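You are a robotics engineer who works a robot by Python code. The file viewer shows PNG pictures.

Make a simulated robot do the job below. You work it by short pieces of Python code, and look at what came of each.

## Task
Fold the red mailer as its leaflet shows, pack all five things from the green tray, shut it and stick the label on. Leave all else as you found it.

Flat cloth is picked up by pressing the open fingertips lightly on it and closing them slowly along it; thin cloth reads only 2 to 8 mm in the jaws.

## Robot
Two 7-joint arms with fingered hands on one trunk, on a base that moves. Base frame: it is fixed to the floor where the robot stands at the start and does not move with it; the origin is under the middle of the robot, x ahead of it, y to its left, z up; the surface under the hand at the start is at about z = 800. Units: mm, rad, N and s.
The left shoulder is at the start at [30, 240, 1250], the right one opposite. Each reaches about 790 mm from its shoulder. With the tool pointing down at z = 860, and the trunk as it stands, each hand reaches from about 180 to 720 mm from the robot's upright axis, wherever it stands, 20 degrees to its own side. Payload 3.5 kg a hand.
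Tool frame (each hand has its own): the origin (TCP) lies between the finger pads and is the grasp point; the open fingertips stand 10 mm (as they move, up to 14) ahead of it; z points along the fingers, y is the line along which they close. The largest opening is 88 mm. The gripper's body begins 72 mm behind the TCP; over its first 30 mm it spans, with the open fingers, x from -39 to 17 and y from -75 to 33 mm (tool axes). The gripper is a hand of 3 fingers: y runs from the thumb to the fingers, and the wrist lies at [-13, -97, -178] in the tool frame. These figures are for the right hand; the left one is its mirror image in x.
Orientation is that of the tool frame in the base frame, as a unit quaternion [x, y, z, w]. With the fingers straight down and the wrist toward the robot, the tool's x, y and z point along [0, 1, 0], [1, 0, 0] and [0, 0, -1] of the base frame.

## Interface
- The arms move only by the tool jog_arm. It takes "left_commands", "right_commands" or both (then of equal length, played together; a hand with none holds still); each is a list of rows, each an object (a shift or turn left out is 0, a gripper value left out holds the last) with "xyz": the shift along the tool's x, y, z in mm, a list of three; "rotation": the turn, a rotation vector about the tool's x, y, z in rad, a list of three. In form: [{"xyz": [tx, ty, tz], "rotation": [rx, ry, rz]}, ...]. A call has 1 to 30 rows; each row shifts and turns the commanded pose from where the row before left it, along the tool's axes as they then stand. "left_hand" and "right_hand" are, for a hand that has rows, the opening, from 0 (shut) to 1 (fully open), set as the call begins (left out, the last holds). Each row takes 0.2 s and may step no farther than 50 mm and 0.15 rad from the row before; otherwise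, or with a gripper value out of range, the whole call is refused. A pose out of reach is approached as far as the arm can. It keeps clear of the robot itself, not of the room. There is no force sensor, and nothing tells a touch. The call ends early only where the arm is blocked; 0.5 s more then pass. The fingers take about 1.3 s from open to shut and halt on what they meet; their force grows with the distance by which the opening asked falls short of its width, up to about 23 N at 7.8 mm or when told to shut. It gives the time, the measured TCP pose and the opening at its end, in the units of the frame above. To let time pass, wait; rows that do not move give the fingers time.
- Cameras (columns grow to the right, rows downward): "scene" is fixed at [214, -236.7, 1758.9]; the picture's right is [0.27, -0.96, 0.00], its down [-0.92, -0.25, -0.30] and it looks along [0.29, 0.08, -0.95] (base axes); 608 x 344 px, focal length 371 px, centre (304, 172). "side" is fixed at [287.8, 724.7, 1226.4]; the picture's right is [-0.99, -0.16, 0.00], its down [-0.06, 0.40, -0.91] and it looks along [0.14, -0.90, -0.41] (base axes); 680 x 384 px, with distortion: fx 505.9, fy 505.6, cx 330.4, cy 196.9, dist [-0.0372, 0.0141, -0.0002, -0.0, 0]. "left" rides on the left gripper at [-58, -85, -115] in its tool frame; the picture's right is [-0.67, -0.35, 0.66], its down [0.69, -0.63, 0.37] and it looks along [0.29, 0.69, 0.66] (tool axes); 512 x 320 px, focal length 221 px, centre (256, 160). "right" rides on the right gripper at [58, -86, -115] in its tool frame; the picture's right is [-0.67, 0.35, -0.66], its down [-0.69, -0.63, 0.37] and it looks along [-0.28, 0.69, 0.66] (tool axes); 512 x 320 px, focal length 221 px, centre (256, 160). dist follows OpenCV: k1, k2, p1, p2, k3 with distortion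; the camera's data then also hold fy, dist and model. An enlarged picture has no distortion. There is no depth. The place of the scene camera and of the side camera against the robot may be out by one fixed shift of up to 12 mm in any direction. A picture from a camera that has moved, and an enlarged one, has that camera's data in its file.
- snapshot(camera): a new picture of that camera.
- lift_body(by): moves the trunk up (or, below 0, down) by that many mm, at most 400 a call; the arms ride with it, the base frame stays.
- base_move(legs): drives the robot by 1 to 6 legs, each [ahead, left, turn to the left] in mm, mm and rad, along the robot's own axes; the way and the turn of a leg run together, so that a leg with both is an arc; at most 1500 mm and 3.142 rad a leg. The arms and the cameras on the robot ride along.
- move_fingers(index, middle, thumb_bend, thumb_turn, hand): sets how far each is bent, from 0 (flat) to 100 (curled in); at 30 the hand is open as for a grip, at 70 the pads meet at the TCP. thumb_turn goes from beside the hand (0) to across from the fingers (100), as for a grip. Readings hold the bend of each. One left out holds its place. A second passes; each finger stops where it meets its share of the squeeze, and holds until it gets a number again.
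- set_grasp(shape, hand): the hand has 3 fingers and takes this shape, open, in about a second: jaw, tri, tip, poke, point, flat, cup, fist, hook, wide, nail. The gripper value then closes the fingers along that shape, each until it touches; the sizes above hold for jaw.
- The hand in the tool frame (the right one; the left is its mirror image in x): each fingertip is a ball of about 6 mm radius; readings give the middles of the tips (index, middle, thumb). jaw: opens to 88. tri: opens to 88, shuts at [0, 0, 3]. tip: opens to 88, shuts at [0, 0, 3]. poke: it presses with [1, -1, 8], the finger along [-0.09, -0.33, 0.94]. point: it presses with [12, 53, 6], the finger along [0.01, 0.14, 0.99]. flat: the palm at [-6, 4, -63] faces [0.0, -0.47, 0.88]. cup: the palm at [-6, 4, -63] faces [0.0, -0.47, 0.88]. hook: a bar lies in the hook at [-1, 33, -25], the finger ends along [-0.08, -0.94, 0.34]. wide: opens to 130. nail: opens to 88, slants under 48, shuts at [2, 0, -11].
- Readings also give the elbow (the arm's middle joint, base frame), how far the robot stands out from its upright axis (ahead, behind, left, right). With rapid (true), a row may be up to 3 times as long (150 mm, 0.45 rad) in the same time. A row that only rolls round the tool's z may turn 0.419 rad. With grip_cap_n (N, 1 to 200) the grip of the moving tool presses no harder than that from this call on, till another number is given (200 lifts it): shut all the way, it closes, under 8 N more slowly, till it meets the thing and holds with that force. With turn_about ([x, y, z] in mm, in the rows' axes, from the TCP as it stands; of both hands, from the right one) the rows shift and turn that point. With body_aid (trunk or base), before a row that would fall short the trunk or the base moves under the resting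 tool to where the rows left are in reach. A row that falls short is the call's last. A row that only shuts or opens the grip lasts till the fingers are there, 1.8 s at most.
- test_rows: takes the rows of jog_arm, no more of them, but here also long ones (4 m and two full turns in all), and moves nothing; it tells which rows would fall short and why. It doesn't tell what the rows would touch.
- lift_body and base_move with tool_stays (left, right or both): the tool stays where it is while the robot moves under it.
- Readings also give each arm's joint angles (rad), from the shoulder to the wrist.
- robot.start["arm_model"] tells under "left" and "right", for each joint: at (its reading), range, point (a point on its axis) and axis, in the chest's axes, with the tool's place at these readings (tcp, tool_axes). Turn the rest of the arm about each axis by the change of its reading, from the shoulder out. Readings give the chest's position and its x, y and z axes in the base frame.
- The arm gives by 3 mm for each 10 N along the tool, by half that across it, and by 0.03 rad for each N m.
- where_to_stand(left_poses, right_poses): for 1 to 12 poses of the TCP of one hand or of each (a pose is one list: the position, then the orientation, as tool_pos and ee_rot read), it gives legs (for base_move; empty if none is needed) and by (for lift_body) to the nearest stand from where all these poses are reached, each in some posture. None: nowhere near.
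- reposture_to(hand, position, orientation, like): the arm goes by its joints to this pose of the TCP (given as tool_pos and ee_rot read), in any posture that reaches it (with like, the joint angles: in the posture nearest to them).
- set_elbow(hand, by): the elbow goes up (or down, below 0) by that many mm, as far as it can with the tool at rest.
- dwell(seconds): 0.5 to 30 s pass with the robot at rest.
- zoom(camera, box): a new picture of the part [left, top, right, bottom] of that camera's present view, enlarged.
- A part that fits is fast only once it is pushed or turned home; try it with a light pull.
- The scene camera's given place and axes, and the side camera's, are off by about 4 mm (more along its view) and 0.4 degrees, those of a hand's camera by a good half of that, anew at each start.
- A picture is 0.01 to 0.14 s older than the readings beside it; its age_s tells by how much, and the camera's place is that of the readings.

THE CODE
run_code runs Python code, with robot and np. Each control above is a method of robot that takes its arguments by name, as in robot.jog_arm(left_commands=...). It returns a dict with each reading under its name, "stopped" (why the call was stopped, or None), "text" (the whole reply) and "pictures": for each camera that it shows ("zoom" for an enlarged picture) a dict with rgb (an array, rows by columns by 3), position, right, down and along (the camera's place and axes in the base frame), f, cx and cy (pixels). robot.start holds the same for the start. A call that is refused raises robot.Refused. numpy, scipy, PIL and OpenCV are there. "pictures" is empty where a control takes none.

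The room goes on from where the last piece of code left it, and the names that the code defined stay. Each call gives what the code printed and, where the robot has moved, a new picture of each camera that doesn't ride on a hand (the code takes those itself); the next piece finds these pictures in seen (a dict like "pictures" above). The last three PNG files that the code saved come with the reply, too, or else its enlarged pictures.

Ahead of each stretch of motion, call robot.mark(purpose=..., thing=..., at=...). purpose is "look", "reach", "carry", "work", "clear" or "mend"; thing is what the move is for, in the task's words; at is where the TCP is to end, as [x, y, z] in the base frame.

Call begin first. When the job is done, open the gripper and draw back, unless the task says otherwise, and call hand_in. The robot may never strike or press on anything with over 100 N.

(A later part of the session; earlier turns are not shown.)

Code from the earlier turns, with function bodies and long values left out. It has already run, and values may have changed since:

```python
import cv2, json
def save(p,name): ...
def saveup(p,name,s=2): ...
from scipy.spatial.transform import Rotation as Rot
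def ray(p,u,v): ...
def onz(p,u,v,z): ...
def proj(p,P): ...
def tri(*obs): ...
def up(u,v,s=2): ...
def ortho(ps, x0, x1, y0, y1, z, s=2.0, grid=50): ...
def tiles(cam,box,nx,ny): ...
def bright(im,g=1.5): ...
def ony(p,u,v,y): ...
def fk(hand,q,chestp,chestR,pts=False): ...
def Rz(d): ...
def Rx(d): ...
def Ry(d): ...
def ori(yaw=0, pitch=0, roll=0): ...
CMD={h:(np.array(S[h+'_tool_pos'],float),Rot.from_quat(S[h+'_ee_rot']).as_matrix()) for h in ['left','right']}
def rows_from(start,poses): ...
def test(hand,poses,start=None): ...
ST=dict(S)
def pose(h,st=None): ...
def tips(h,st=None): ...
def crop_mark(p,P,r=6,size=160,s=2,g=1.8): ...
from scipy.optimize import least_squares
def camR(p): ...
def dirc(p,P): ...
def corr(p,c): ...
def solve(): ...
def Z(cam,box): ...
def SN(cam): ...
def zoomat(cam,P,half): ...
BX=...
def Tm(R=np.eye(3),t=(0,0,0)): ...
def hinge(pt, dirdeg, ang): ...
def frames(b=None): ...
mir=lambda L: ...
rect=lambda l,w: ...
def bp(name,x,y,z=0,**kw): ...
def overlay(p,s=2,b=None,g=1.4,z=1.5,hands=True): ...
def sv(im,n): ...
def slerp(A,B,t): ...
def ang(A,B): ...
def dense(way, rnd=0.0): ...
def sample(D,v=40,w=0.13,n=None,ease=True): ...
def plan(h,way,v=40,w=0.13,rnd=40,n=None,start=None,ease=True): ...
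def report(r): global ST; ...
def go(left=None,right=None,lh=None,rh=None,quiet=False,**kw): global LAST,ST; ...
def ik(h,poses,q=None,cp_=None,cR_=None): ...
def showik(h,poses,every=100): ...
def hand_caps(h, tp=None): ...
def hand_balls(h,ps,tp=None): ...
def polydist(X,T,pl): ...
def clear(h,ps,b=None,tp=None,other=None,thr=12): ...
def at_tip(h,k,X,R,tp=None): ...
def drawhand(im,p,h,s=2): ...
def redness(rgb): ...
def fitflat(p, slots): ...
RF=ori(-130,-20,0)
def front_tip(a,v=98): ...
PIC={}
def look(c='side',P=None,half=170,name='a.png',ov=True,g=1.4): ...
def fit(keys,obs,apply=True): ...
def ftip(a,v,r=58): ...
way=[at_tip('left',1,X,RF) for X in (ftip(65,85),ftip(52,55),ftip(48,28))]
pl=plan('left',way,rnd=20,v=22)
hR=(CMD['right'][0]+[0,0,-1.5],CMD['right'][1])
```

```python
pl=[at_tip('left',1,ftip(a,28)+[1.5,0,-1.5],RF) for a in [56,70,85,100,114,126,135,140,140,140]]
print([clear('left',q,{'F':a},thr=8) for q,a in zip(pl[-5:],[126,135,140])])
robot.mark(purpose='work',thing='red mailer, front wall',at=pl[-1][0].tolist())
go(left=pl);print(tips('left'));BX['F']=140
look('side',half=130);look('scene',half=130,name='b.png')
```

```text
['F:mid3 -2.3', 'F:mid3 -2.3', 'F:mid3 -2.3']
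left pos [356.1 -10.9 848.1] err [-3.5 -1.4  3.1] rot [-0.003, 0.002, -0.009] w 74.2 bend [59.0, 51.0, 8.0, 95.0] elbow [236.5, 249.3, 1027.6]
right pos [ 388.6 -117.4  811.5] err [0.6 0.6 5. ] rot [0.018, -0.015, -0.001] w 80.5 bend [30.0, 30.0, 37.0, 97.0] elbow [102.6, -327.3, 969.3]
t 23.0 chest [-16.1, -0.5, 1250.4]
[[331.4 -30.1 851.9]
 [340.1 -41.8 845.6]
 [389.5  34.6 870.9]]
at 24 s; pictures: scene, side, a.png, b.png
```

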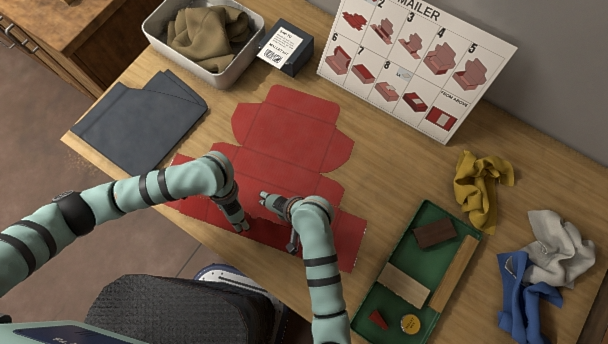

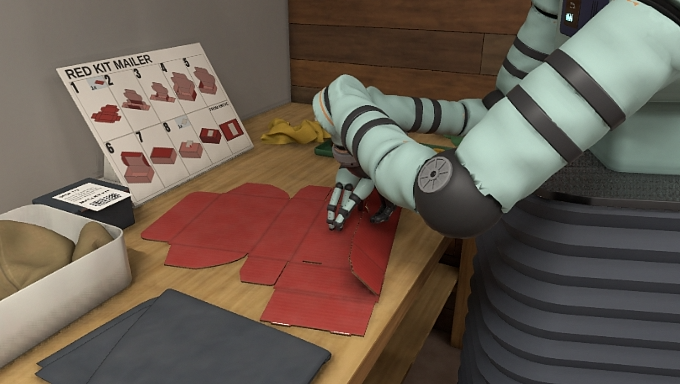

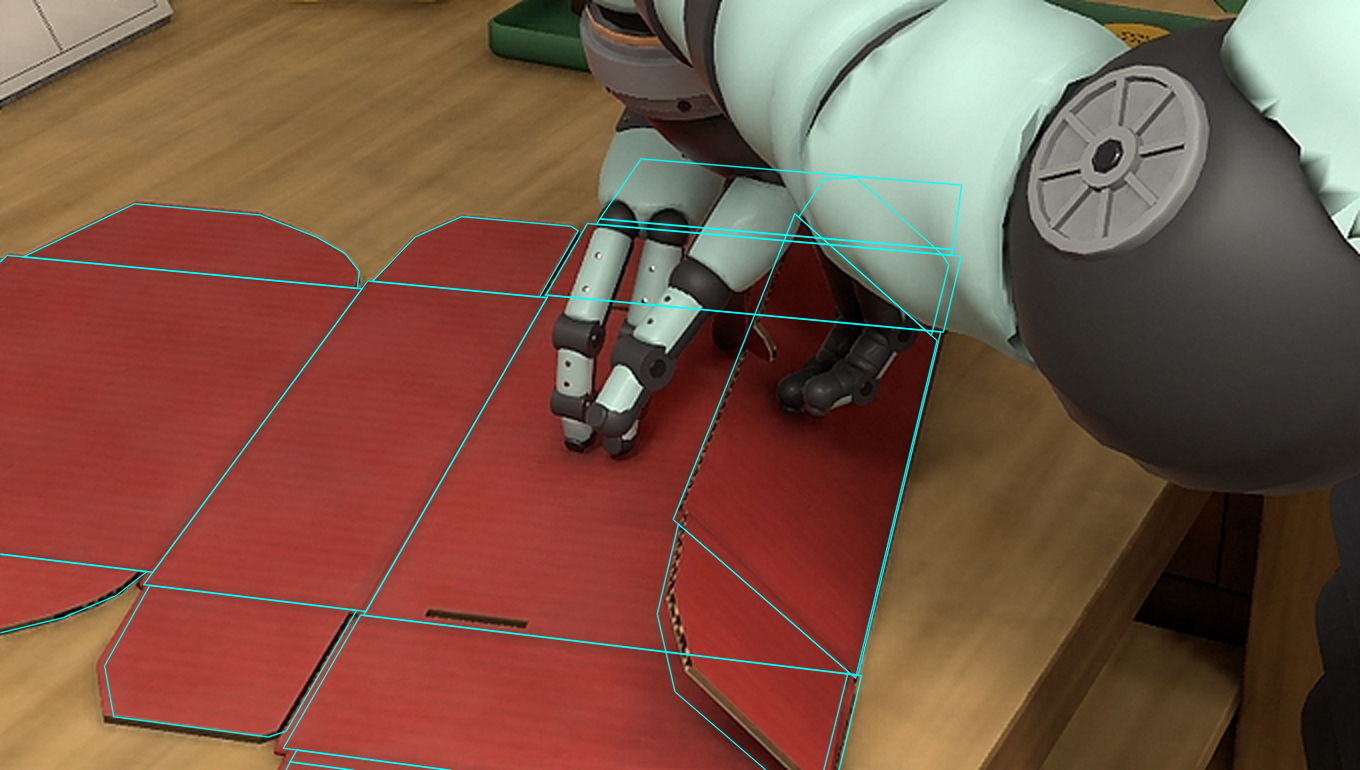

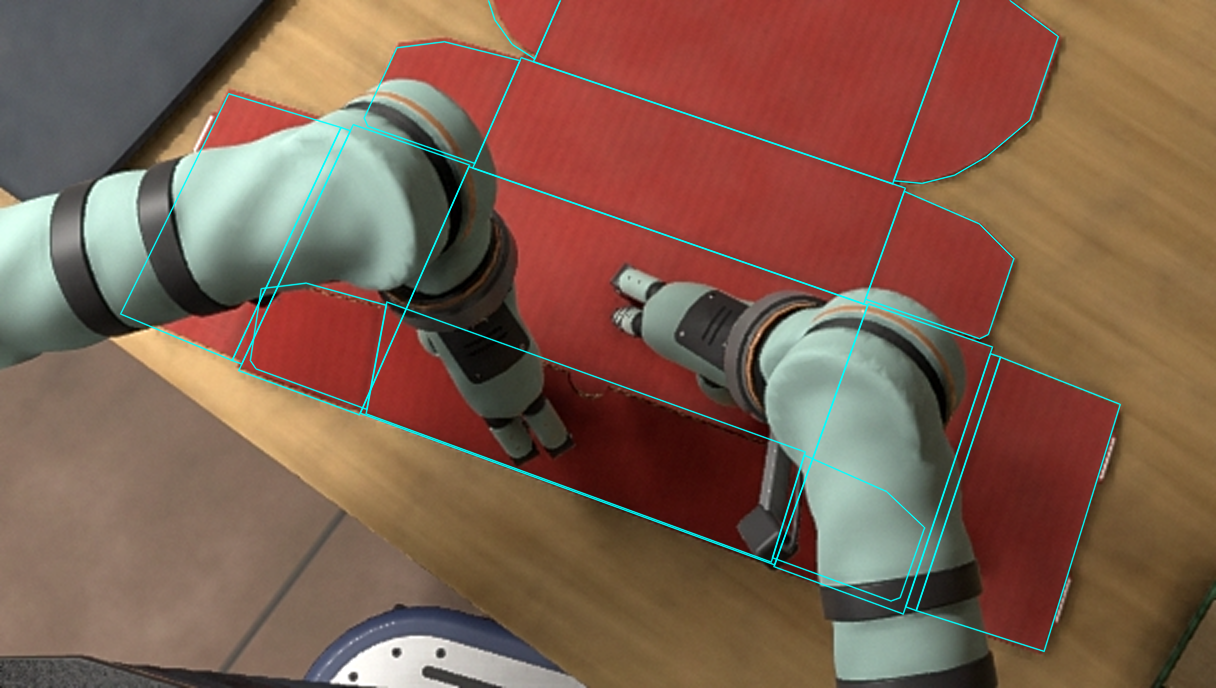

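```python
pl=[at_tip('left',1,ftip(a,28,r),RF) for a,r in [(130,58),(115,59),(98,60),(82,62),(70,66),(63,70)]]
robot.mark(purpose='clear',thing='red mailer, front wall',at=pl[-1][0].tolist())
go(left=pl);print(tips('left'));BX['F']=80
look('side',half=130);look('scene',half=130,name='b.png')
```

```text
left pos [281.6  -2.2 864.4] err [-1.3  0.7  1.3] rot [-0.002, -0.0, -0.001] w 74.2 bend [59.0, 53.0, 8.0, 95.0] elbow [216.8, 279.9, 1012.1]
right pos [ 389.4 -115.8  810.6] err [1.4 2.2 4.1] rot [0.016, -0.013, -0.001] w 77.4 bend [30.0, 30.0, 38.0, 97.0] elbow [100.4, -328.4, 968.4]
t 25.9 chest [-15.2, -0.6, 1249.0]
[[257.  -21.7 868.2]
 [267.9 -32.7 861.9]
 [314.6  43.6 887.3]]
at 27 s; pictures: scene, side, a.png, b.png
```

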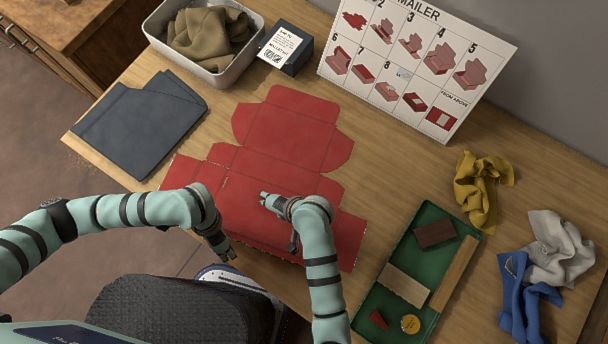

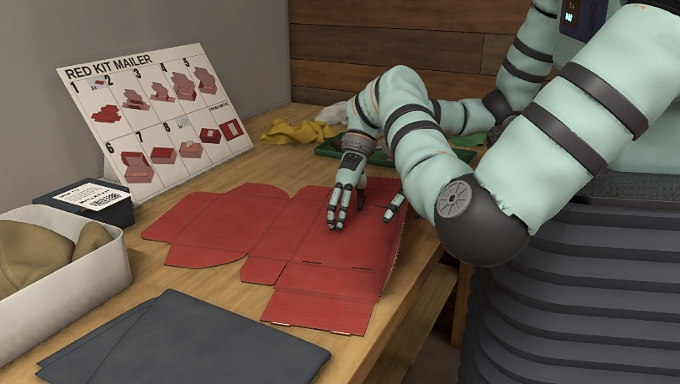

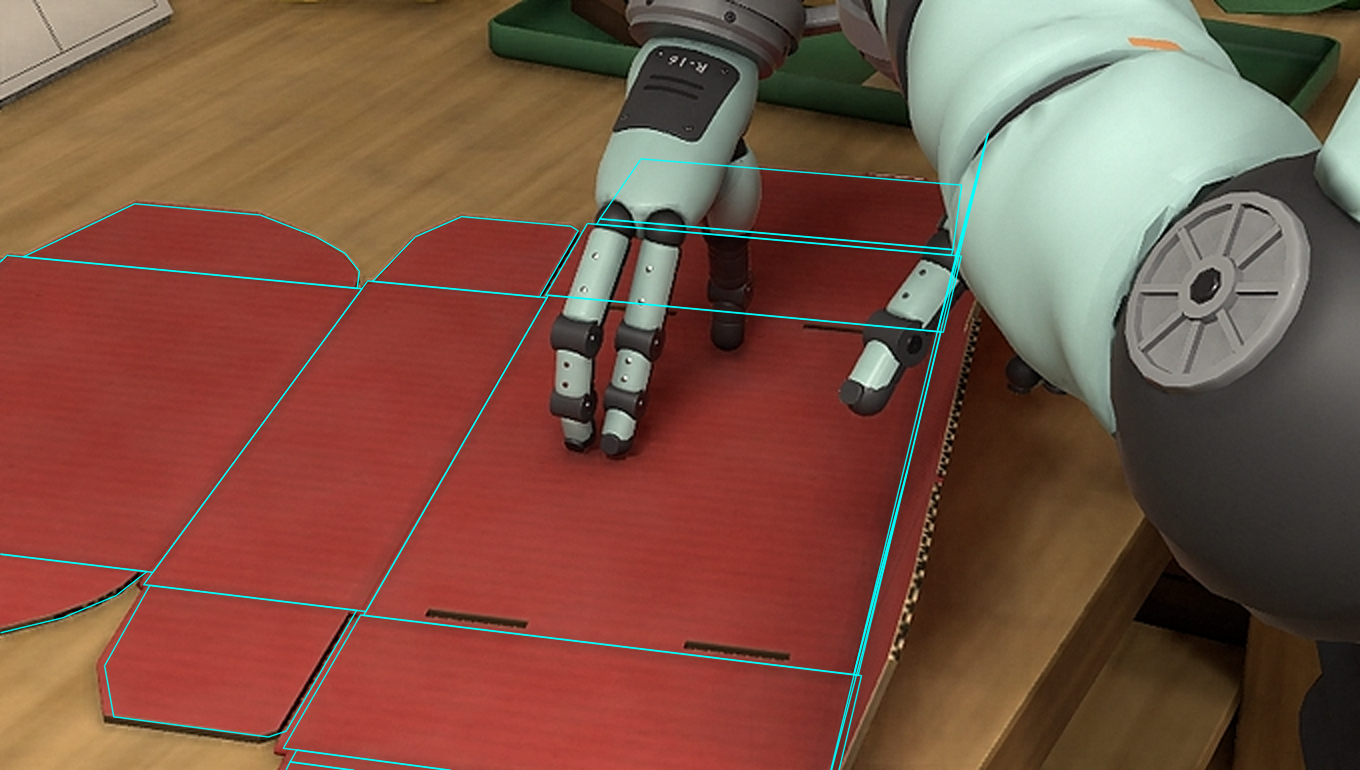

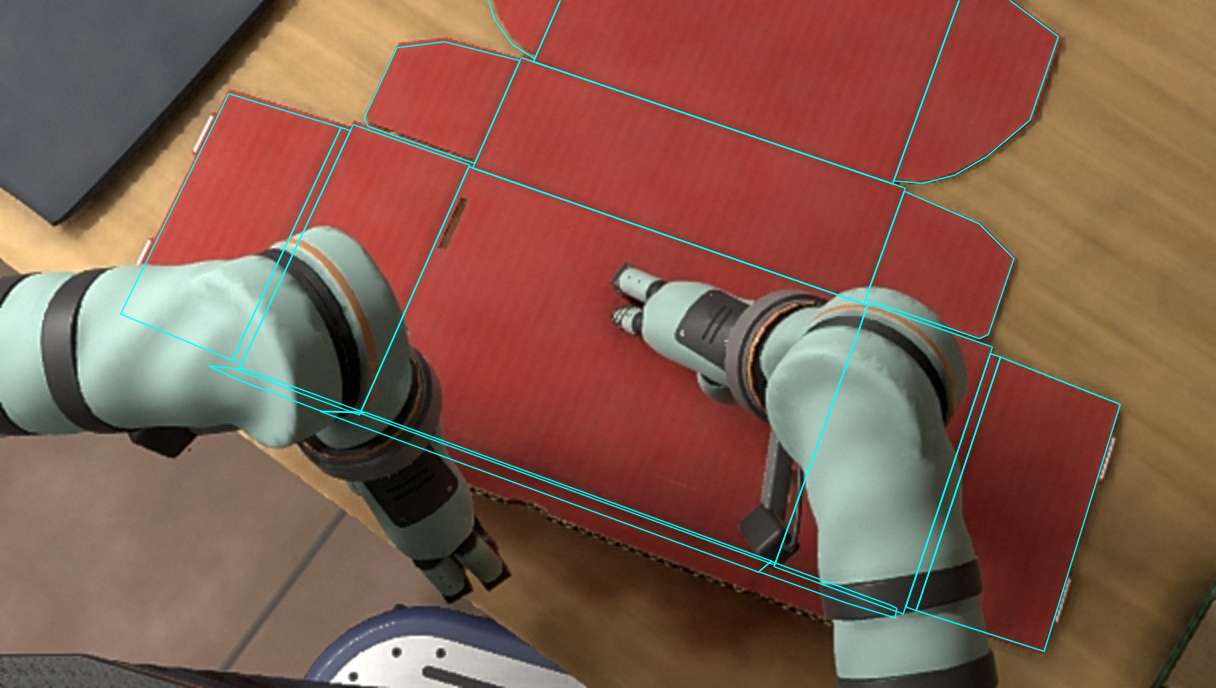

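```python
fit(['F'],[('a','eFL',(72,54),(890,655))])
print(clear('left',pose('left')))
look('scene',tips('left')[1],50,ov=True,g=2.2);look('left',tips('left')[1],90,name='b.png',g=2.5)
print(robot.snapshot(camera='side')['text'])
```

```text
{'F': 72.2} res mm [1.]
F:mid3 9.9
taken
at 31 s; pictures: a.png, b.png
```

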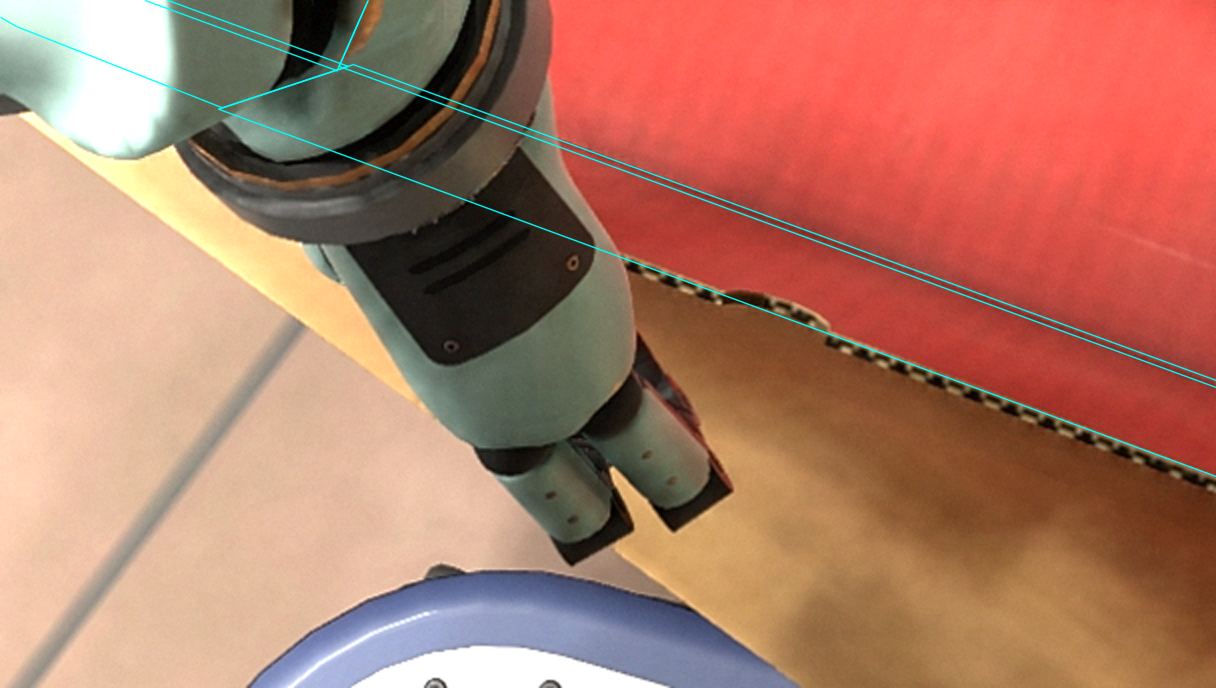

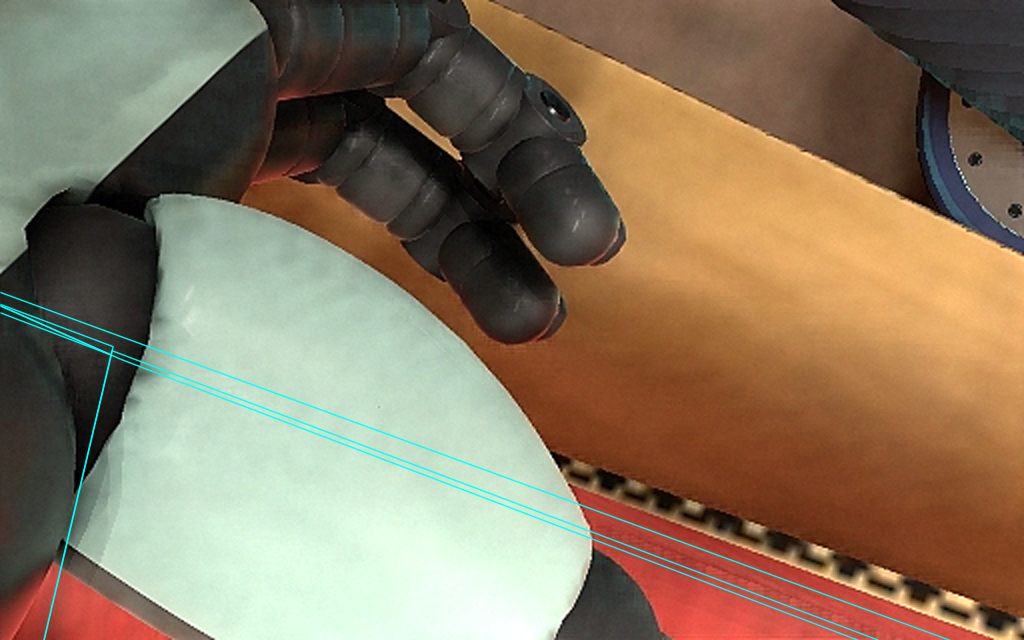

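```python
TS=tiles('scene',[40,0,608,344],3,3)
im=bright(ortho(TS,20,920,-800,480,800,s=1.0));sv(im,'a.png')
TS2=tiles('scene',[350,190,500,344],1,3)
sv(bright(ortho(TS2,100,520,-680,-340,815,s=3.0),2.0),'b.png')
look('side',[500,300,810],200,'c.png',ov=False)
```

```text
at 37 s; pictures: a.png, b.png, c.png
```

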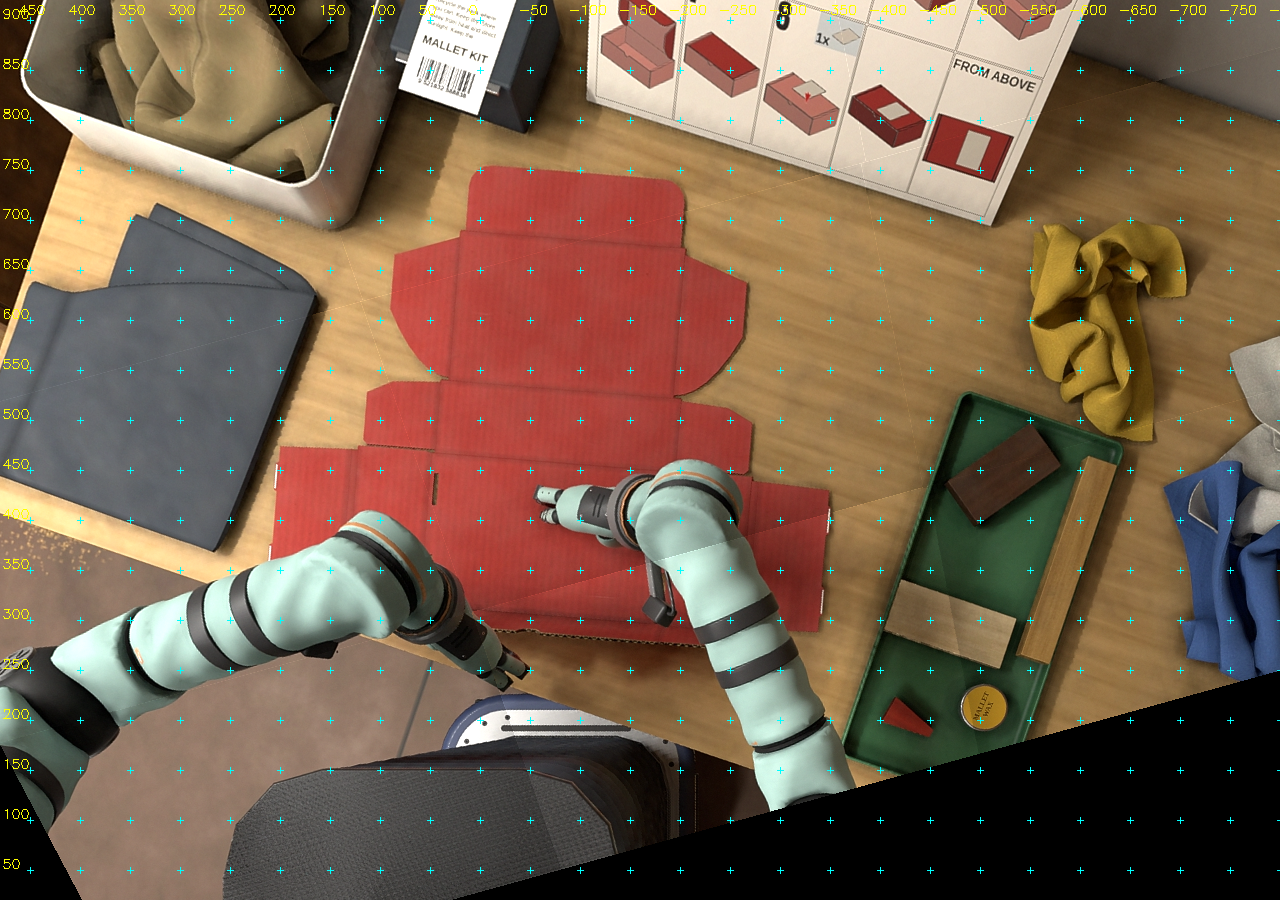

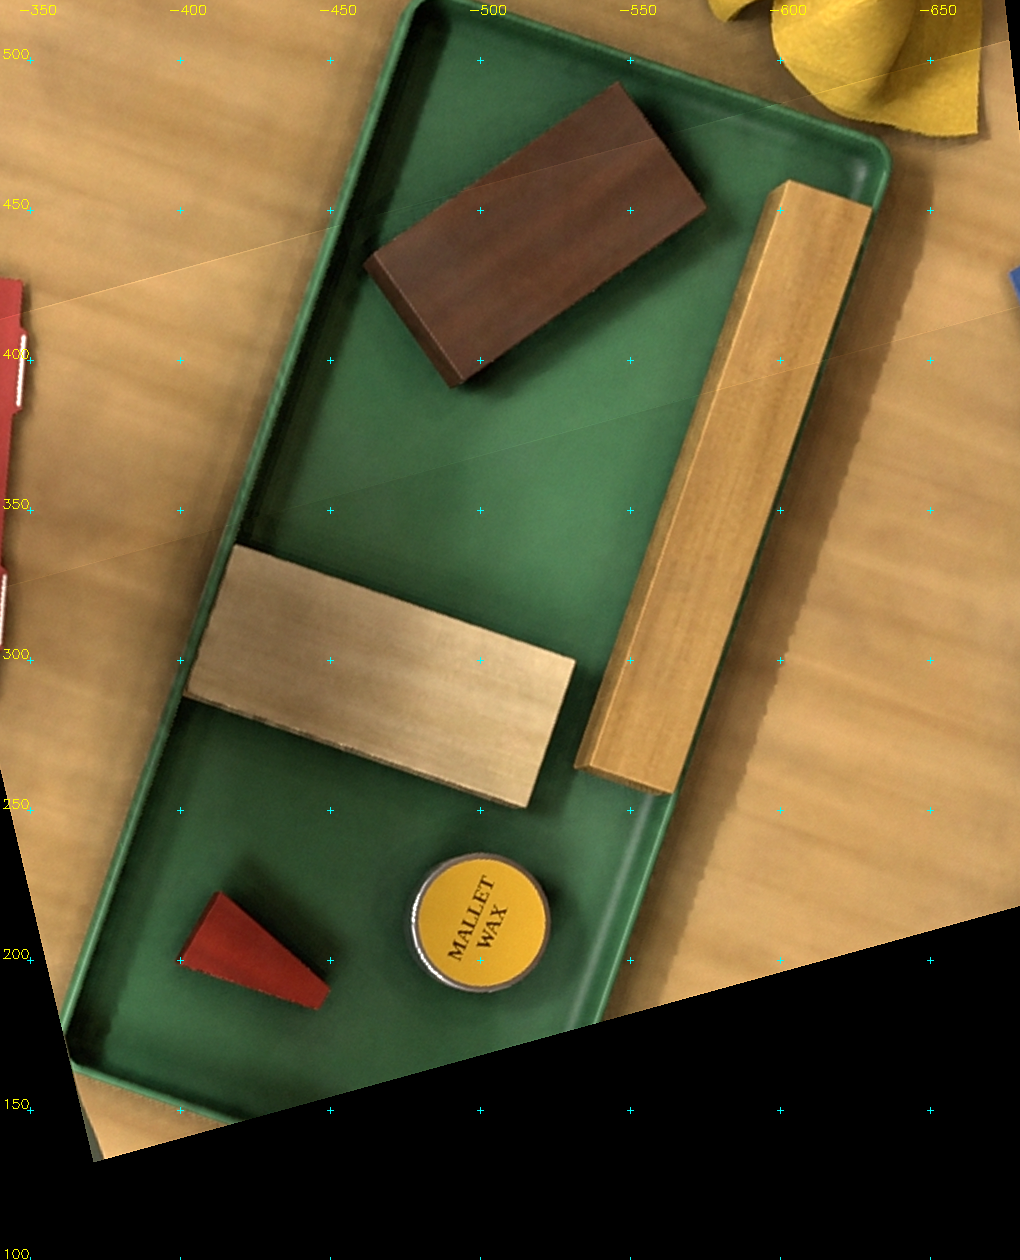

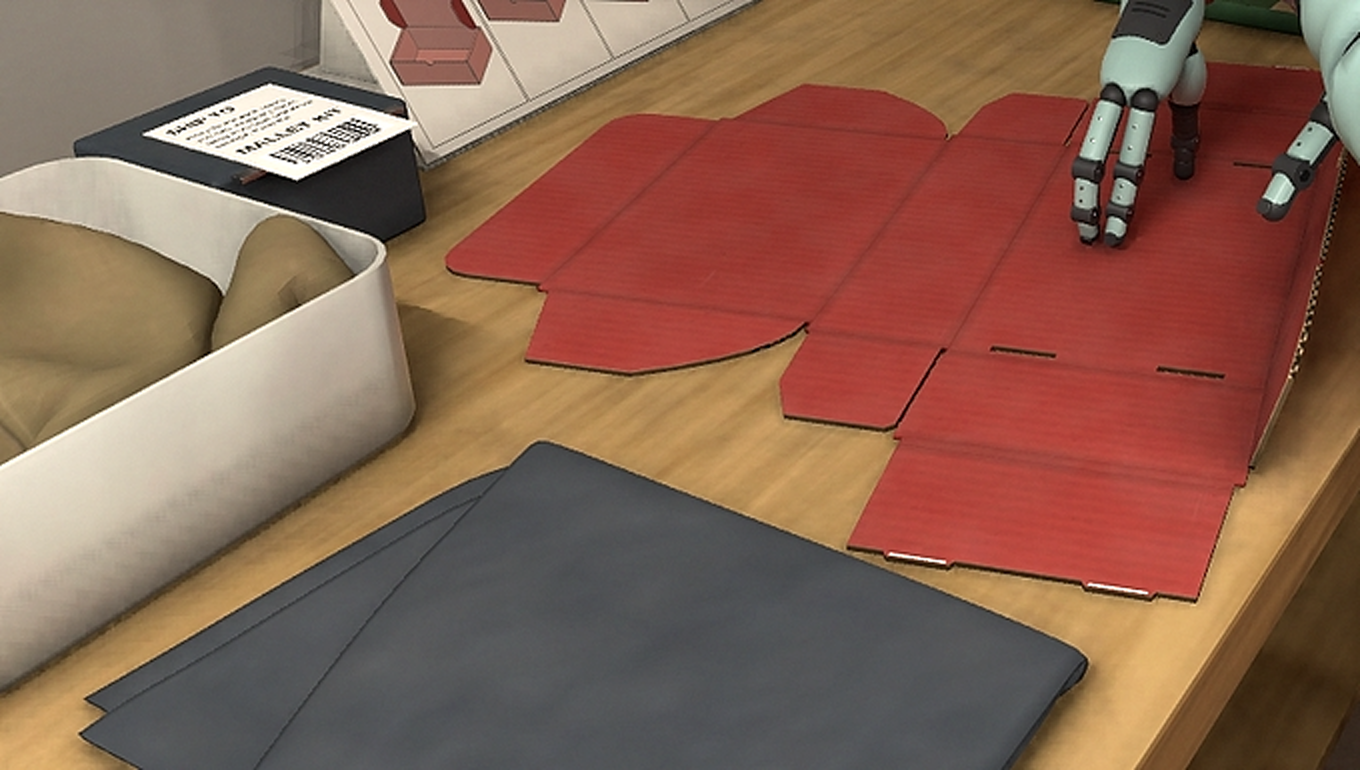

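```python
BX['F']=71.5
def RB(): return Rz(np.degrees(BX['th']))
def W(u,v,z): return np.array([BX['x'],BX['y'],800.])+RB()@np.array([u,v,z],float)
def orb(yaw=0,pitch=0,roll=0): return RB()@ori(yaw,pitch,roll)
def unit(v): v=np.array(v,float);return v/np.linalg.norm(v)
def align(a_tool,b_tool,a_w,b_w):
    def fr(a,b):
        a=unit(a);b=unit(b-a*np.dot(a,b));return np.array([a,b,np.cross(a,b)]).T
    return fr(np.array(a_w,float),np.array(b_w,float))@fr(np.array(a_tool,float),np.array(b_tool,float)).T
sd_=lambda a:np.sin(np.radians(a));cd_=lambda a:np.cos(np.radians(a))
WIDE=[[-5,72,-11],[10,74,-9],[0,-72,-11]]
RP=RB()@align([0,sd_(40),cd_(40)],[0,-cd_(40),sd_(40)],[0,-cd_(20),-sd_(20)],[-sd_(80),0,-cd_(80)])
def back_pose(a,tp,v=103):
    ri=np.interp(a,[30,100],[80,73]);pi_=at_tip('left',0,bp('B',ri,v,-7.5,B=a),RP,tp)
    if a<=90: return pi_
    T=frames({**BX,'B':a})['B'];m=T[:3,:3].T@(pi_[0]+RP@np.array(tp[1])-T[:3,3])
    f=np.clip((a-95)/20,0,1);rm=m[0]*(1-f)+f*np.interp(a,[100,140],[61,57])
    return at_tip('left',1,bp('B',rm,m[1],min(m[2],-7.5) if a<105 else -7.5,B=a),RP,tp)
half=[[5,27,5],[-9,28,5],[0,-28,5]]
hold2=at_tip('right',1,W(-22,25,9),orb(20,0),half)
keep=ST['robot x, y, heading'];ST['robot x, y, heading']=[-60,-10,np.radians(-12)]
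for a in [30,45,60,80,90,100,110,120,130,137]:
    q=back_pose(a,WIDE);print(a,q[0],clear('left',q,{'B':a},WIDE,other=('right',hold2,half),thr=15),'|',clear('right',hold2,{'B':a},half,thr=15))
ST['robot x, y, heading']=keep
cp2=np.array([-60,-10,0])+Rz(-12)@np.array([-15,0,1250]);cR2=Rz(-12)@np.array(ST['chest axes']).T
q0=back_pose(30,WIDE)
path=plan('left',[(q0[0]+[-60,120,90],slerp(CMD['left'][1],RP,.7)),(q0[0]+[0,100,10],RP),q0])+[back_pose(a,WIDE) for a in range(40,140,10)]
for i,(q,e,w,err) in enumerate(ik('left',path,cp_=cp2,cR_=cR2)):
    if i%4==0 or i==len(path)-1:print(i,np.round(q,2).tolist(),'elb',e,'wr',w,round(err,3))
print(robot.where_to_stand(left_poses=[list(q[0])+list(Rot.from_matrix(q[1]).as_quat()) for q in (q0,path[-1])])['text'])
```

```text
30 [479.1  66.6 833.8] B:idx2 2.1; lid:idx3 -3.7; flL:idx2 -8.1; eBL:idx2 4.6; table:mid3 14.0 | base:th3 -0.3; F:th3 -6.7; table:th3 2.6
45 [466.9  67.5 850.5] B:idx3 1.9; lid:idx3 -3.2; flL:idx2 -8.3; eBL:idx2 4.5 | base:th3 -0.3; F:th3 -6.7; table:th3 2.6
60 [451.1  68.6 863.2] B:idx3 1.0; lid:idx3 -2.5; flL:idx1 -8.8; eBL:idx2 4.3 | base:th3 -0.3; F:th3 -6.7; table:th3 2.6
80 [426.6  70.4 872.8] B:idx3 0.1; lid:idx3 -1.3; flL:idx1 -6.9; eBL:idx2 3.8 | base:th3 -0.3; F:th3 -6.7; table:th3 2.6
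90 [413.7  71.4 874.3] B:idx3 -0.1; lid:idx3 -0.6; flL:idx1 -3.8; eBL:idx2 3.6 | base:th3 -0.3; F:th3 -6.7; table:th3 2.6
100 [400.8  72.3 874.2] B:idx3 -0.2; lid:idx3 -0.2; flL:idx1 -1.0; eBL:idx2 4.0 | base:th3 -0.3; F:th3 -6.7; table:th3 2.6
110 [390.3  73.1 873.6] B:mid3 -0.2; lid:idx3 2.3; flL:idx2 2.7; eBL:idx2 6.6 | base:th3 -0.3; F:th3 -6.7; table:th3 2.6
120 [380.6  73.8 869.9] B:mid3 -0.2; lid:idx3 4.9; flL:idx2 6.2; eBL:mid3 7.5 | base:th3 -0.3; F:th3 -6.7; table:th3 2.6
130 [372.1  74.5 864.3] B:mid3 -0.2; lid:idx3 7.4; flL:idx3 9.3; eBL:mid3 7.4 | base:th3 -0.3; F:th3 -6.7; lid:palm 11.3; tuck:wrist 2.4; table:th3 2.6
137 [366.9  74.8 859.6] B:mid3 -0.2; lid:idx3 9.2; flL:idx3 11.3; eBL:mid3 7.2 | base:th3 -0.3; F:th3 -6.7; lid:ring -9.4; tuck:wrist -32.5; table:th3 2.6
0 [0.58, 0.49, -0.79, 1.82, 1.68, -1.97, -0.3] elb [ 212.6  286.8 1026.1] wr [ 328.    26.5 1064.8] 0.0
4 [0.57, 0.66, -0.59, 1.6, 2.07, -1.92, -0.26] elb [ 219.   334.3 1052.6] wr [ 423.4  132.8 1062.9] 0.0
8 [0.61, 0.77, -0.5, 1.24, 2.43, -1.96, -0.2] elb [ 227.7  359.5 1079.4] wr [ 491.2  249.7 1046.6] 0.0
12 [0.74, 0.7, -0.49, 0.63, 2.67, -2.06, -0.12] elb [ 256.8  328.  1093. ] wr [526.6 335.1 994.7] 0.0
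16 [0.95, 0.33, -0.6, 0.03, 2.86, -2.09, -0.16] elb [ 247.8  307.6 1069.3] wr [492.6 295.5 919.5] 0.146
20 [0.88, 0.44, -0.75, 0.22, 2.86, -1.73, -0.16] elb [ 278.3  227.8 1086.5] wr [511.8 252.4 921. ] 0.018
24 [0.65, 0.75, -0.9, 0.97, 2.86, -1.33, -0.12] elb [ 232.9  345.  1074.2] wr [469.  256.4 936.6] 0.0
28 [0.56, 0.84, -0.95, 1.18, 2.85, -1.18, -0.2] elb [ 210.4  376.3 1074.5] wr [427.3 259.5 926.8] 0.0
legs: []
by: -200.0
at 39 s; pictures: scene, side
```

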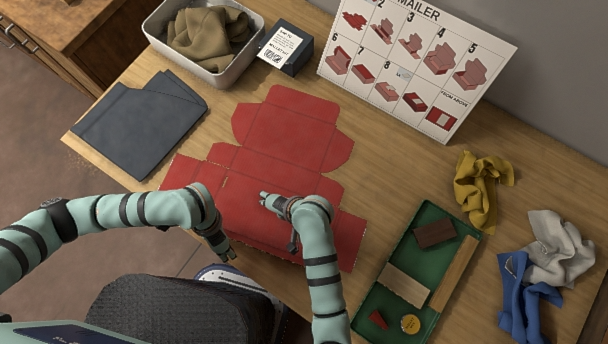

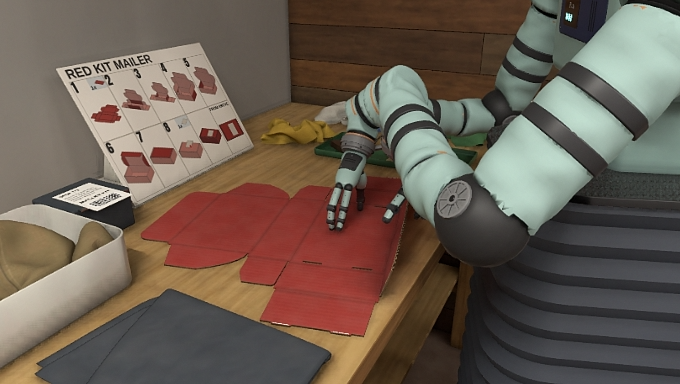

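```python
PHI=-18.2
def TS2W(t,s): return (Rz(PHI)@np.array([t,s,0.]))[:2]
stand=TS2W(-70,35);print(stand)
BX0=dict(BX)
c=TS2W(315,35);BXT={**BX,'x':c[0],'y':c[1],'th':np.radians(PHI)}
def mkRP(inc=28,sig=75,back=0): return RB()@Rz(-back)@align([0,sd_(40),cd_(40)],[0,-cd_(40),sd_(40)],[0,-cd_(inc),-sd_(inc)],[-sd_(sig),0,-cd_(sig)])
def back_pose(a,tp,v=103):
    ri=np.interp(a,[30,100],[70,68]);pi_=at_tip('left',0,bp('B',ri,v,-7.5,B=a),RP,tp)
    if a<=90: return pi_
    T=frames({**BX,'B':a})['B'];m=T[:3,:3].T@(pi_[0]+RP@np.array(tp[1])-T[:3,3])
    f=np.clip((a-95)/20,0,1);rm=m[0]*(1-f)+f*57
    return at_tip('left',1,bp('B',rm,m[1],min(m[2],-7.5) if a<105 else -7.5,B=a),RP,tp)
pin0=(bp('F',57,-28,0),orb(0,20))
BX.update(BXT);RP=mkRP()
pin1=(bp('F',57,-28,0),orb(0,20))
for low in (60,120,170):
    cp2=np.r_[stand,0]+Rz(PHI)@np.array([-15,0,1250-low]);cR2=Rz(PHI)@np.array(ST['chest axes']).T
    q0=back_pose(30,WIDE)
    path=plan('left',[(q0[0]+[-60,120,90],slerp(CMD['left'][1],RP,.7)),(q0[0]+RB()@[0,100,10],RP),q0])+[back_pose(a,WIDE) for a in range(40,140,10)]
    o=ik('left',path,cp_=cp2,cR_=cR2);print('low',low)
    for i in (-14,-11,-6,-1):q,e,w,err=o[i];print(' L',np.round(q,2).tolist(),'elb',Rz(-PHI)@e,'wr',Rz(-PHI)@w,round(err,3))
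    st=CMD['right'];qq=None
    for ps in [(pin0[0]+[0,0,80],pin0[1]),pin0,(pin1[0]+[0,0,160],pin1[1]),pin1,at_tip('right',1,W(-22,25,9),orb(20,0),half)]:
        o=ik('right',plan('right',[ps],start=st),q=qq,cp_=cp2,cR_=cR2);q,e,w,err=o[-1];qq=q;st=ps
        print(' R',np.round(q,2).tolist(),'elb',Rz(-PHI)@e,'wr',Rz(-PHI)@w,round(err,3))
BX.update(BX0)
```

```text
[-55.6  55.1]
low 60
 L [0.68, 0.67, -0.45, 0.85, 2.5, -1.84, 0.14] elb [ 157.2  428.6 1016.2] wr [433.9 444.7 940.5] 0.0
 L [0.68, 0.54, -0.5, 0.93, 2.34, -1.62, 0.18] elb [163.  392.5 996. ] wr [438.2 357.2 921.5] 0.001
 L [0.53, 0.68, -0.49, 1.34, 2.32, -1.53, 0.35] elb [119.7 438.8 990.5] wr [393.3 357.2 959. ] 0.0
 L [0.36, 0.75, -0.46, 1.59, 2.26, -1.44, 0.39] elb [ 73.5 462.9 981. ] wr [339.4 357.1 955.6] 0.001
 R [-0.0, -0.17, -0.78, 2.25, -0.05, -1.64, 0.78] elb [ -40.2 -133.6  895.4] wr [ 139.9    7.2 1069.5] 0.0
 R [-0.04, -0.01, -0.81, 2.08, -0.17, -1.35, 0.89] elb [ -53.8 -179.6  888.1] wr [139.8   7.  989.5] 0.001
 R [-0.09, -0.4, -1.1, 2.34, -0.38, -2.03, 1.0] elb [-66.5 -63.3 922.6] wr [  68.5   50.4 1149.4] 0.001
 R [-0.33, -0.15, -0.99, 2.08, -0.63, -1.37, 1.09] elb [-136.8 -133.7  908.6] wr [ 68.5  50.4 989.5] 0.0
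 R [-0.1, -0.25, -0.63, 1.98, 0.1, -1.61, 0.58] elb [ -63.4 -114.9  901. ] wr [176.9  13.9 991.8] 0.0
low 120
 L [0.66, 0.76, -0.41, 1.07, 2.54, -1.85, 0.33] elb [148.3 452.8 969.9] wr [433.9 444.7 940.5] 0.0
 L [0.67, 0.62, -0.47, 1.15, 2.36, -1.63, 0.37] elb [158.5 416.3 947.5] wr [438.4 357.2 921.3] 0.0
 L [0.55, 0.75, -0.44, 1.49, 2.35, -1.55, 0.53] elb [123.4 454.9 947.9] wr [393.3 357.2 959. ] 0.0
 L [0.39, 0.81, -0.41, 1.73, 2.3, -1.47, 0.56] elb [ 79.3 477.9 938.9] wr [339.4 357.1 955.6] 0.001
 R [0.27, -0.14, -0.79, 2.33, 0.22, -2.08, 1.07] elb [  34.2 -137.3  844.8] wr [ 139.9    7.2 1069.5] 0.0
 R [0.21, 0.08, -0.89, 2.22, 0.09, -1.77, 1.18] elb [  21.1 -203.5  834. ] wr [139.8   7.  989.5] 0.001
 R [0.37, -0.4, -1.0, 2.36, 0.3, -2.86, 1.61] elb [ 41.6 -58.1 878.2] wr [  70.5   49.5 1143. ] 0.035
 R [0.55, 0.15, -1.32, 2.23, 0.62, -2.71, 2.37] elb [ 109.8 -206.2  867. ] wr [ 68.6  50.4 989.6] 0.0
 R [0.93, 0.45, -1.3, 2.14, 0.97, -1.95, 1.99] elb [ 208.9 -270.4  964.7] wr [176.9  13.9 991.9] 0.0
low 170
 L [0.68, 0.82, -0.37, 1.19, 2.58, -1.88, 0.47] elb [147.5 465.4 933.8] wr [434.  444.7 940.5] 0.0
 L [0.69, 0.67, -0.43, 1.28, 2.38, -1.66, 0.52] elb [160.5 429.1 910.1] wr [438.4 357.2 921.3] 0.0
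 L [0.59, 0.79, -0.39, 1.58, 2.38, -1.59, 0.67] elb [130.4 463.5 913.2] wr [393.3 357.2 959. ] 0.0
 L [0.43, 0.86, -0.35, 1.82, 2.34, -1.51, 0.7] elb [ 88.  486.  903.7] wr [339.4 357.1 955.6] 0.001
 R [0.5, -0.14, -0.74, 2.37, 0.56, -2.48, 1.38] elb [  96.7 -129.5  820.5] wr [ 139.9    7.2 1069.5] 0.0
 R [0.46, 0.14, -0.93, 2.31, 0.41, -2.14, 1.49] elb [  94.6 -212.2  809.3] wr [139.8   7.  989.5] 0.001
 R [0.44, -0.4, -0.91, 2.36, 0.2, -2.86, 1.42] elb [ 57.5 -57.2 834.3] wr [  85.9   43.6 1101.9] 0.268
 R [0.44, 0.0, -1.19, 2.31, 0.53, -2.78, 2.12] elb [  77.9 -168.7  803.8] wr [ 68.6  50.4 989.6] 0.0
 R [0.7, 0.28, -0.98, 2.21, 1.08, -2.33, 1.85] elb [ 162.7 -239.1  856.3] wr [176.9  13.9 991.9] 0.0
at 39 s; pictures: none, as the robot has not moved
```

```python
RP=mkRP()
pin0=(bp('F',57,-28,0),orb(0,12))
for t,s,hd,low in ((-110,45,-18,70),(-110,80,-22,70)):
    stand=TS2W(t,s);cp2=np.r_[stand,0]+Rz(hd)@np.array([-15,0,1250-low]);cR2=Rz(hd)@np.array(ST['chest axes']).T
    loc=lambda X:Rz(-hd)@(X-np.r_[stand,0])
    q0=back_pose(30,WIDE)
    path=plan('left',[(q0[0]+[-60,120,90],slerp(CMD['left'][1],RP,.7)),(q0[0]+RB()@[0,100,10],RP),q0])+[back_pose(a,WIDE) for a in range(40,140,10)]
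    o=ik('left',path,cp_=cp2,cR_=cR2);print(stand,hd)
    for i in (-14,-11,-6,-1):q,e,w,err=o[i];print(' L',np.round(q,2).tolist(),'elb',loc(e),'wr',loc(w),round(err,3))
    st=CMD['right'];qq=None
    for ps in [(pin0[0]+[0,0,80],pin0[1]),pin0,(pin0[0]+[0,0,160],pin0[1]),pin0,at_tip('right',1,W(-22,25,9),orb(20,0),half)]:
        o=ik('right',plan('right',[ps],start=st),q=qq,cp_=cp2,cR_=cR2);q,e,w,err=o[-1];qq=q;st=ps
        print(' R',np.round(q,2).tolist(),'elb',loc(e),'wr',loc(w),round(err,3))
```

```text
[-90.4  77.1] -18
 L [0.73, 0.64, -0.33, 0.72, 2.38, -1.71, 0.15] elb [ 240.5  384.4 1013.3] wr [513.9 431.1 938.5] 0.0
 L [0.8, 0.48, -0.38, 0.67, 2.26, -1.52, 0.14] elb [ 261.2  338.  1006.1] wr [535.6 347.4 921.5] 0.001
 L [0.6, 0.63, -0.41, 1.19, 2.2, -1.4, 0.39] elb [210.6 388.  985.4] wr [492.  336.7 959. ] 0.0
 L [0.44, 0.68, -0.41, 1.47, 2.12, -1.3, 0.47] elb [166.  410.2 969.1] wr [439.6 323.9 955.6] 0.001
 R [0.29, -0.13, -0.62, 2.16, 0.33, -1.98, 0.99] elb [ 114.5 -179.6  896.1] wr [ 269.3  -33.9 1089.4] 0.0
 R [0.23, 0.05, -0.73, 2.03, 0.2, -1.66, 1.05] elb [  99.4 -230.3  886. ] wr [ 269.2  -34.  1009.3] 0.001
 R [0.43, -0.33, -0.5, 2.22, 0.45, -2.33, 1.0] elb [ 141.7 -118.4  926.2] wr [ 269.3  -33.9 1169.4] 0.0
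 R [0.2, 0.01, -0.71, 2.02, 0.18, -1.65, 0.99] elb [  91.1 -221.6  884.5] wr [ 269.3  -33.9 1009.4] 0.0
 R [0.44, 0.09, -0.6, 1.72, 0.66, -1.58, 0.67] elb [ 165.1 -238.9  909.4] wr [363.7 -48.3 991.8] 0.0
[-79.5 110.4] -22
 L [0.58, 0.66, -0.25, 0.97, 2.29, -1.61, 0.25] elb [204.  402.  990.8] wr [485.  431.  938.5] 0.0
 L [0.67, 0.51, -0.31, 0.89, 2.14, -1.44, 0.25] elb [231.9 354.5 983.1] wr [512.4 349.  921.5] 0.001
 L [0.51, 0.61, -0.33, 1.32, 2.09, -1.35, 0.48] elb [188.1 391.5 970. ] wr [469.6 335.3 959. ] 0.0
 L [0.35, 0.65, -0.34, 1.57, 2.0, -1.26, 0.56] elb [144.9 407.  954.9] wr [418.3 318.9 955.6] 0.001
 R [0.3, -0.07, -0.6, 2.18, 0.43, -1.97, 0.96] elb [ 121.3 -197.2  895. ] wr [ 273.3  -49.9 1089.4] 0.0
 R [0.24, 0.1, -0.71, 2.05, 0.29, -1.63, 0.99] elb [ 104.3 -247.9  887.2] wr [ 273.2  -50.1 1009.3] 0.001
 R [0.45, -0.29, -0.46, 2.24, 0.57, -2.35, 0.98] elb [ 148.5 -130.9  923.6] wr [ 273.3  -49.9 1169.4] 0.0
 R [0.22, 0.09, -0.7, 2.05, 0.28, -1.62, 0.96] elb [ 100.4 -243.5  886.2] wr [ 273.3  -49.9 1009.4] 0.0
 R [0.48, 0.16, -0.63, 1.72, 0.75, -1.54, 0.64] elb [ 176.7 -257.8  916. ] wr [368.5 -57.7 991.8] 0.0
at 39 s; pictures: none, as the robot has not moved
```

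```python
def basepose(): 
    x,y,t=ST['robot x, y, heading'];return np.array([x,y,0.]),Rz(np.degrees(t))
def drive(x,y,hd,**kw):
    p0,Q0=basepose();th=np.radians(hd)-ST['robot x, y, heading'][2]
    d=Rz(-np.degrees(th)/2)@Q0.T@(np.array([x,y,0.])-p0)*((th/2)/np.sin(th/2) if abs(th)>1e-6 else 1)
    r=robot.base_move(legs=[[float(d[0]),float(d[1]),float(th)]],**kw);resync(r);return r
def resync(r):
    global ST
    ST={**ST,**r}
    for h in('left','right'): CMD[h]=pose(h)
    report(r);print('robot',ST['robot x, y, heading'])
tgt=np.array([-79.5,110.4,0]);hd=-22
def pre(ps,dz=70): return (Rz(-hd)@(ps[0]-tgt)+[0,0,dz],Rz(-hd)@ps[1])
q0=back_pose(30,WIDE)
Lsb=(q0[0]+[-50,120,90],slerp(CMD['left'][1],RP,.7))
Rsb=(pin0[0]+[15,-15,65],orb(10,8))
pl=plan('left',[(CMD['left'][0]+[-3,15,60],CMD['left'][1]),pre(Lsb)],v=45,w=.14)
pr=plan('right',[(CMD['right'][0]+[0,0,70],CMD['right'][1]),pre(Rsb)],n=len(pl))
print(pre(Lsb)[0],pre(Rsb)[0],len(pl),[clear('left',a,other=('right',b),thr=10)+clear('right',b,thr=10) for a,b in zip(pl,pr)])
print(test('left',pl)[:200],test('right',pr)[:200])
```

```text
[435.3 260.5 990.8] [414.4  -6.  990.6] 15 ['base:mid3 6.6; table:mid3 9.6', '', '', '', '', '', '', '', '', '', '', '', '', '', '']
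every row is in reach
left fingertips at the last pose, as now bent (base frame): [[456.0, 242.0, 1006.0], [464.0, 246.0, 991.0], [394.0, 306.0, 998.0]] right hand would fall short: row 13, 14, 15 (row 13: the arm would meet the other arm; short by 6.0 mm and 0.035 rad; the last pose is in reach with the trunk moved by -50.0 mm; with body_aid the robo
at 41 s; pictures: scene, side
```

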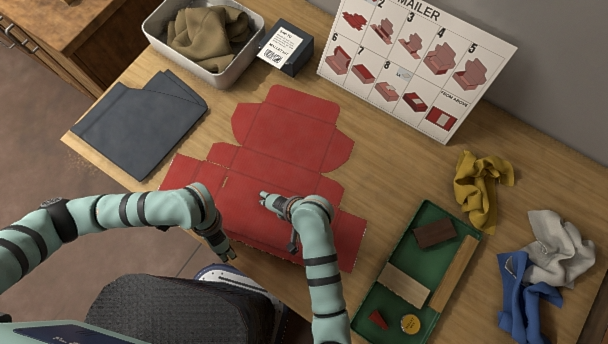

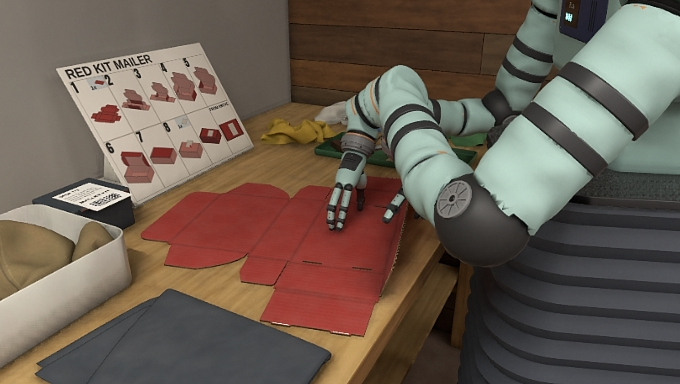

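```python
def test2(pl=None,pr=None):
    a={}
    n=max(len(x) for x in (pl,pr) if x)
    for h,p in(('left',pl),('right',pr)):
        if p:
            p=list(p)+[p[-1]]*(n-len(p));k=int(np.ceil(n/30));p=p[k-1::k]+([p[-1]] if n%k else [])
            a[h+'_commands']=rows_from(CMD[h],p)
    t=robot.test_rows(**a)['text'];return '\n'.join(l for l in t.split('\n') if 'fingertips' not in l)
t=test2(pl,pr);print(t)
if 'short' not in t:
    robot.mark(purpose='reach',thing='red mailer, front wall and back wall',at=Rsb[0].tolist())
    go(left=pl,right=pr,rh=0.6)
    drive(-79.5,110.4,-22)
    resync(robot.lift_body(by=-70))
    report(robot.set_grasp(shape='wide',hand='left'));print(ST['left_fingertips'],ST['right_fingertips'])
    look('side',half=200);look('scene',half=150,name='b.png')
```

```text
every row is in reach
left pos [433.9 260.9 990.9] err [-1.4  0.4  0.1] rot [-0.004, -0.005, -0.001] w 74.2 bend [59.0, 53.0, 8.0, 95.0] elbow [178.5, 459.8, 1106.0]
right pos [412.8  -2.1 990.9] err [-1.6  3.9  0.3] rot [0.002, -0.001, 0.001] w 52.9 bend [46.0, 46.0, 46.0, 99.0] elbow [189.1, -275.6, 993.4]
t 47.0 chest [-12.6, 1.4, 1250.0]
left pos [422.  194.4 990.4] err [0. 0. 0.] rot [0.0, 0.0, 0.0] w 74.2 bend [59.0, 53.0, 8.0, 95.0] elbow [261.4, 469.7, 1105.0]
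right pos [303.1 -45.7 992.9] err [0. 0. 0.] rot [0.0, 0.0, 0.0] w 52.9 bend [46.0, 46.0, 46.0, 99.0] elbow [-6.6, -216.3, 994.8]
t 49.1 chest [-91.5, 118.5, 1249.7]
robot [-78.8, 113.7, -0.381]
left pos [420.8 192.4 922.8] err [0. 0. 0.] rot [0.0, 0.0, 0.0] w 74.2 bend [59.0, 53.0, 8.0, 95.0] elbow [275.4, 491.1, 1054.8]
right pos [303.7 -46.1 922.9] err [0. 0. 0.] rot [0.0, 0.0, 0.0] w 52.9 bend [46.0, 46.0, 46.0, 99.0] elbow [-19.4, -138.6, 893.6]
t 50.5 chest [-72.1, 111.1, 1179.7]
robot [-78.7, 113.6, -0.381]
left pos [420.4 192.2 921.9] err [-0.4 -0.2 -0.9] rot [0.002, 0.0, -0.001] w 129.5 bend [14.0, 17.0, 0.0, 100.0] elbow [276.0, 488.4, 1055.7]
right pos [304.1 -45.5 922.4] err [ 0.4  0.6 -0.5] rot [0.0, 0.0, 0.0] w 52.9 bend [46.0, 46.0, 46.0, 99.0] elbow [-16.9, -136.8, 894.5]
t 51.4 chest [-72.5, 110.8, 1179.8]
[[-4.3, 69.3, -11.8], [8.7, 68.2, -9.7], [0.4, -69.9, -11.8]] [[5.4, 32.5, 2.9], [-9.1, 33.1, 3.1], [0.4, -33.6, 4.2]]
at 51 s; pictures: scene, side, a.png, b.png
```

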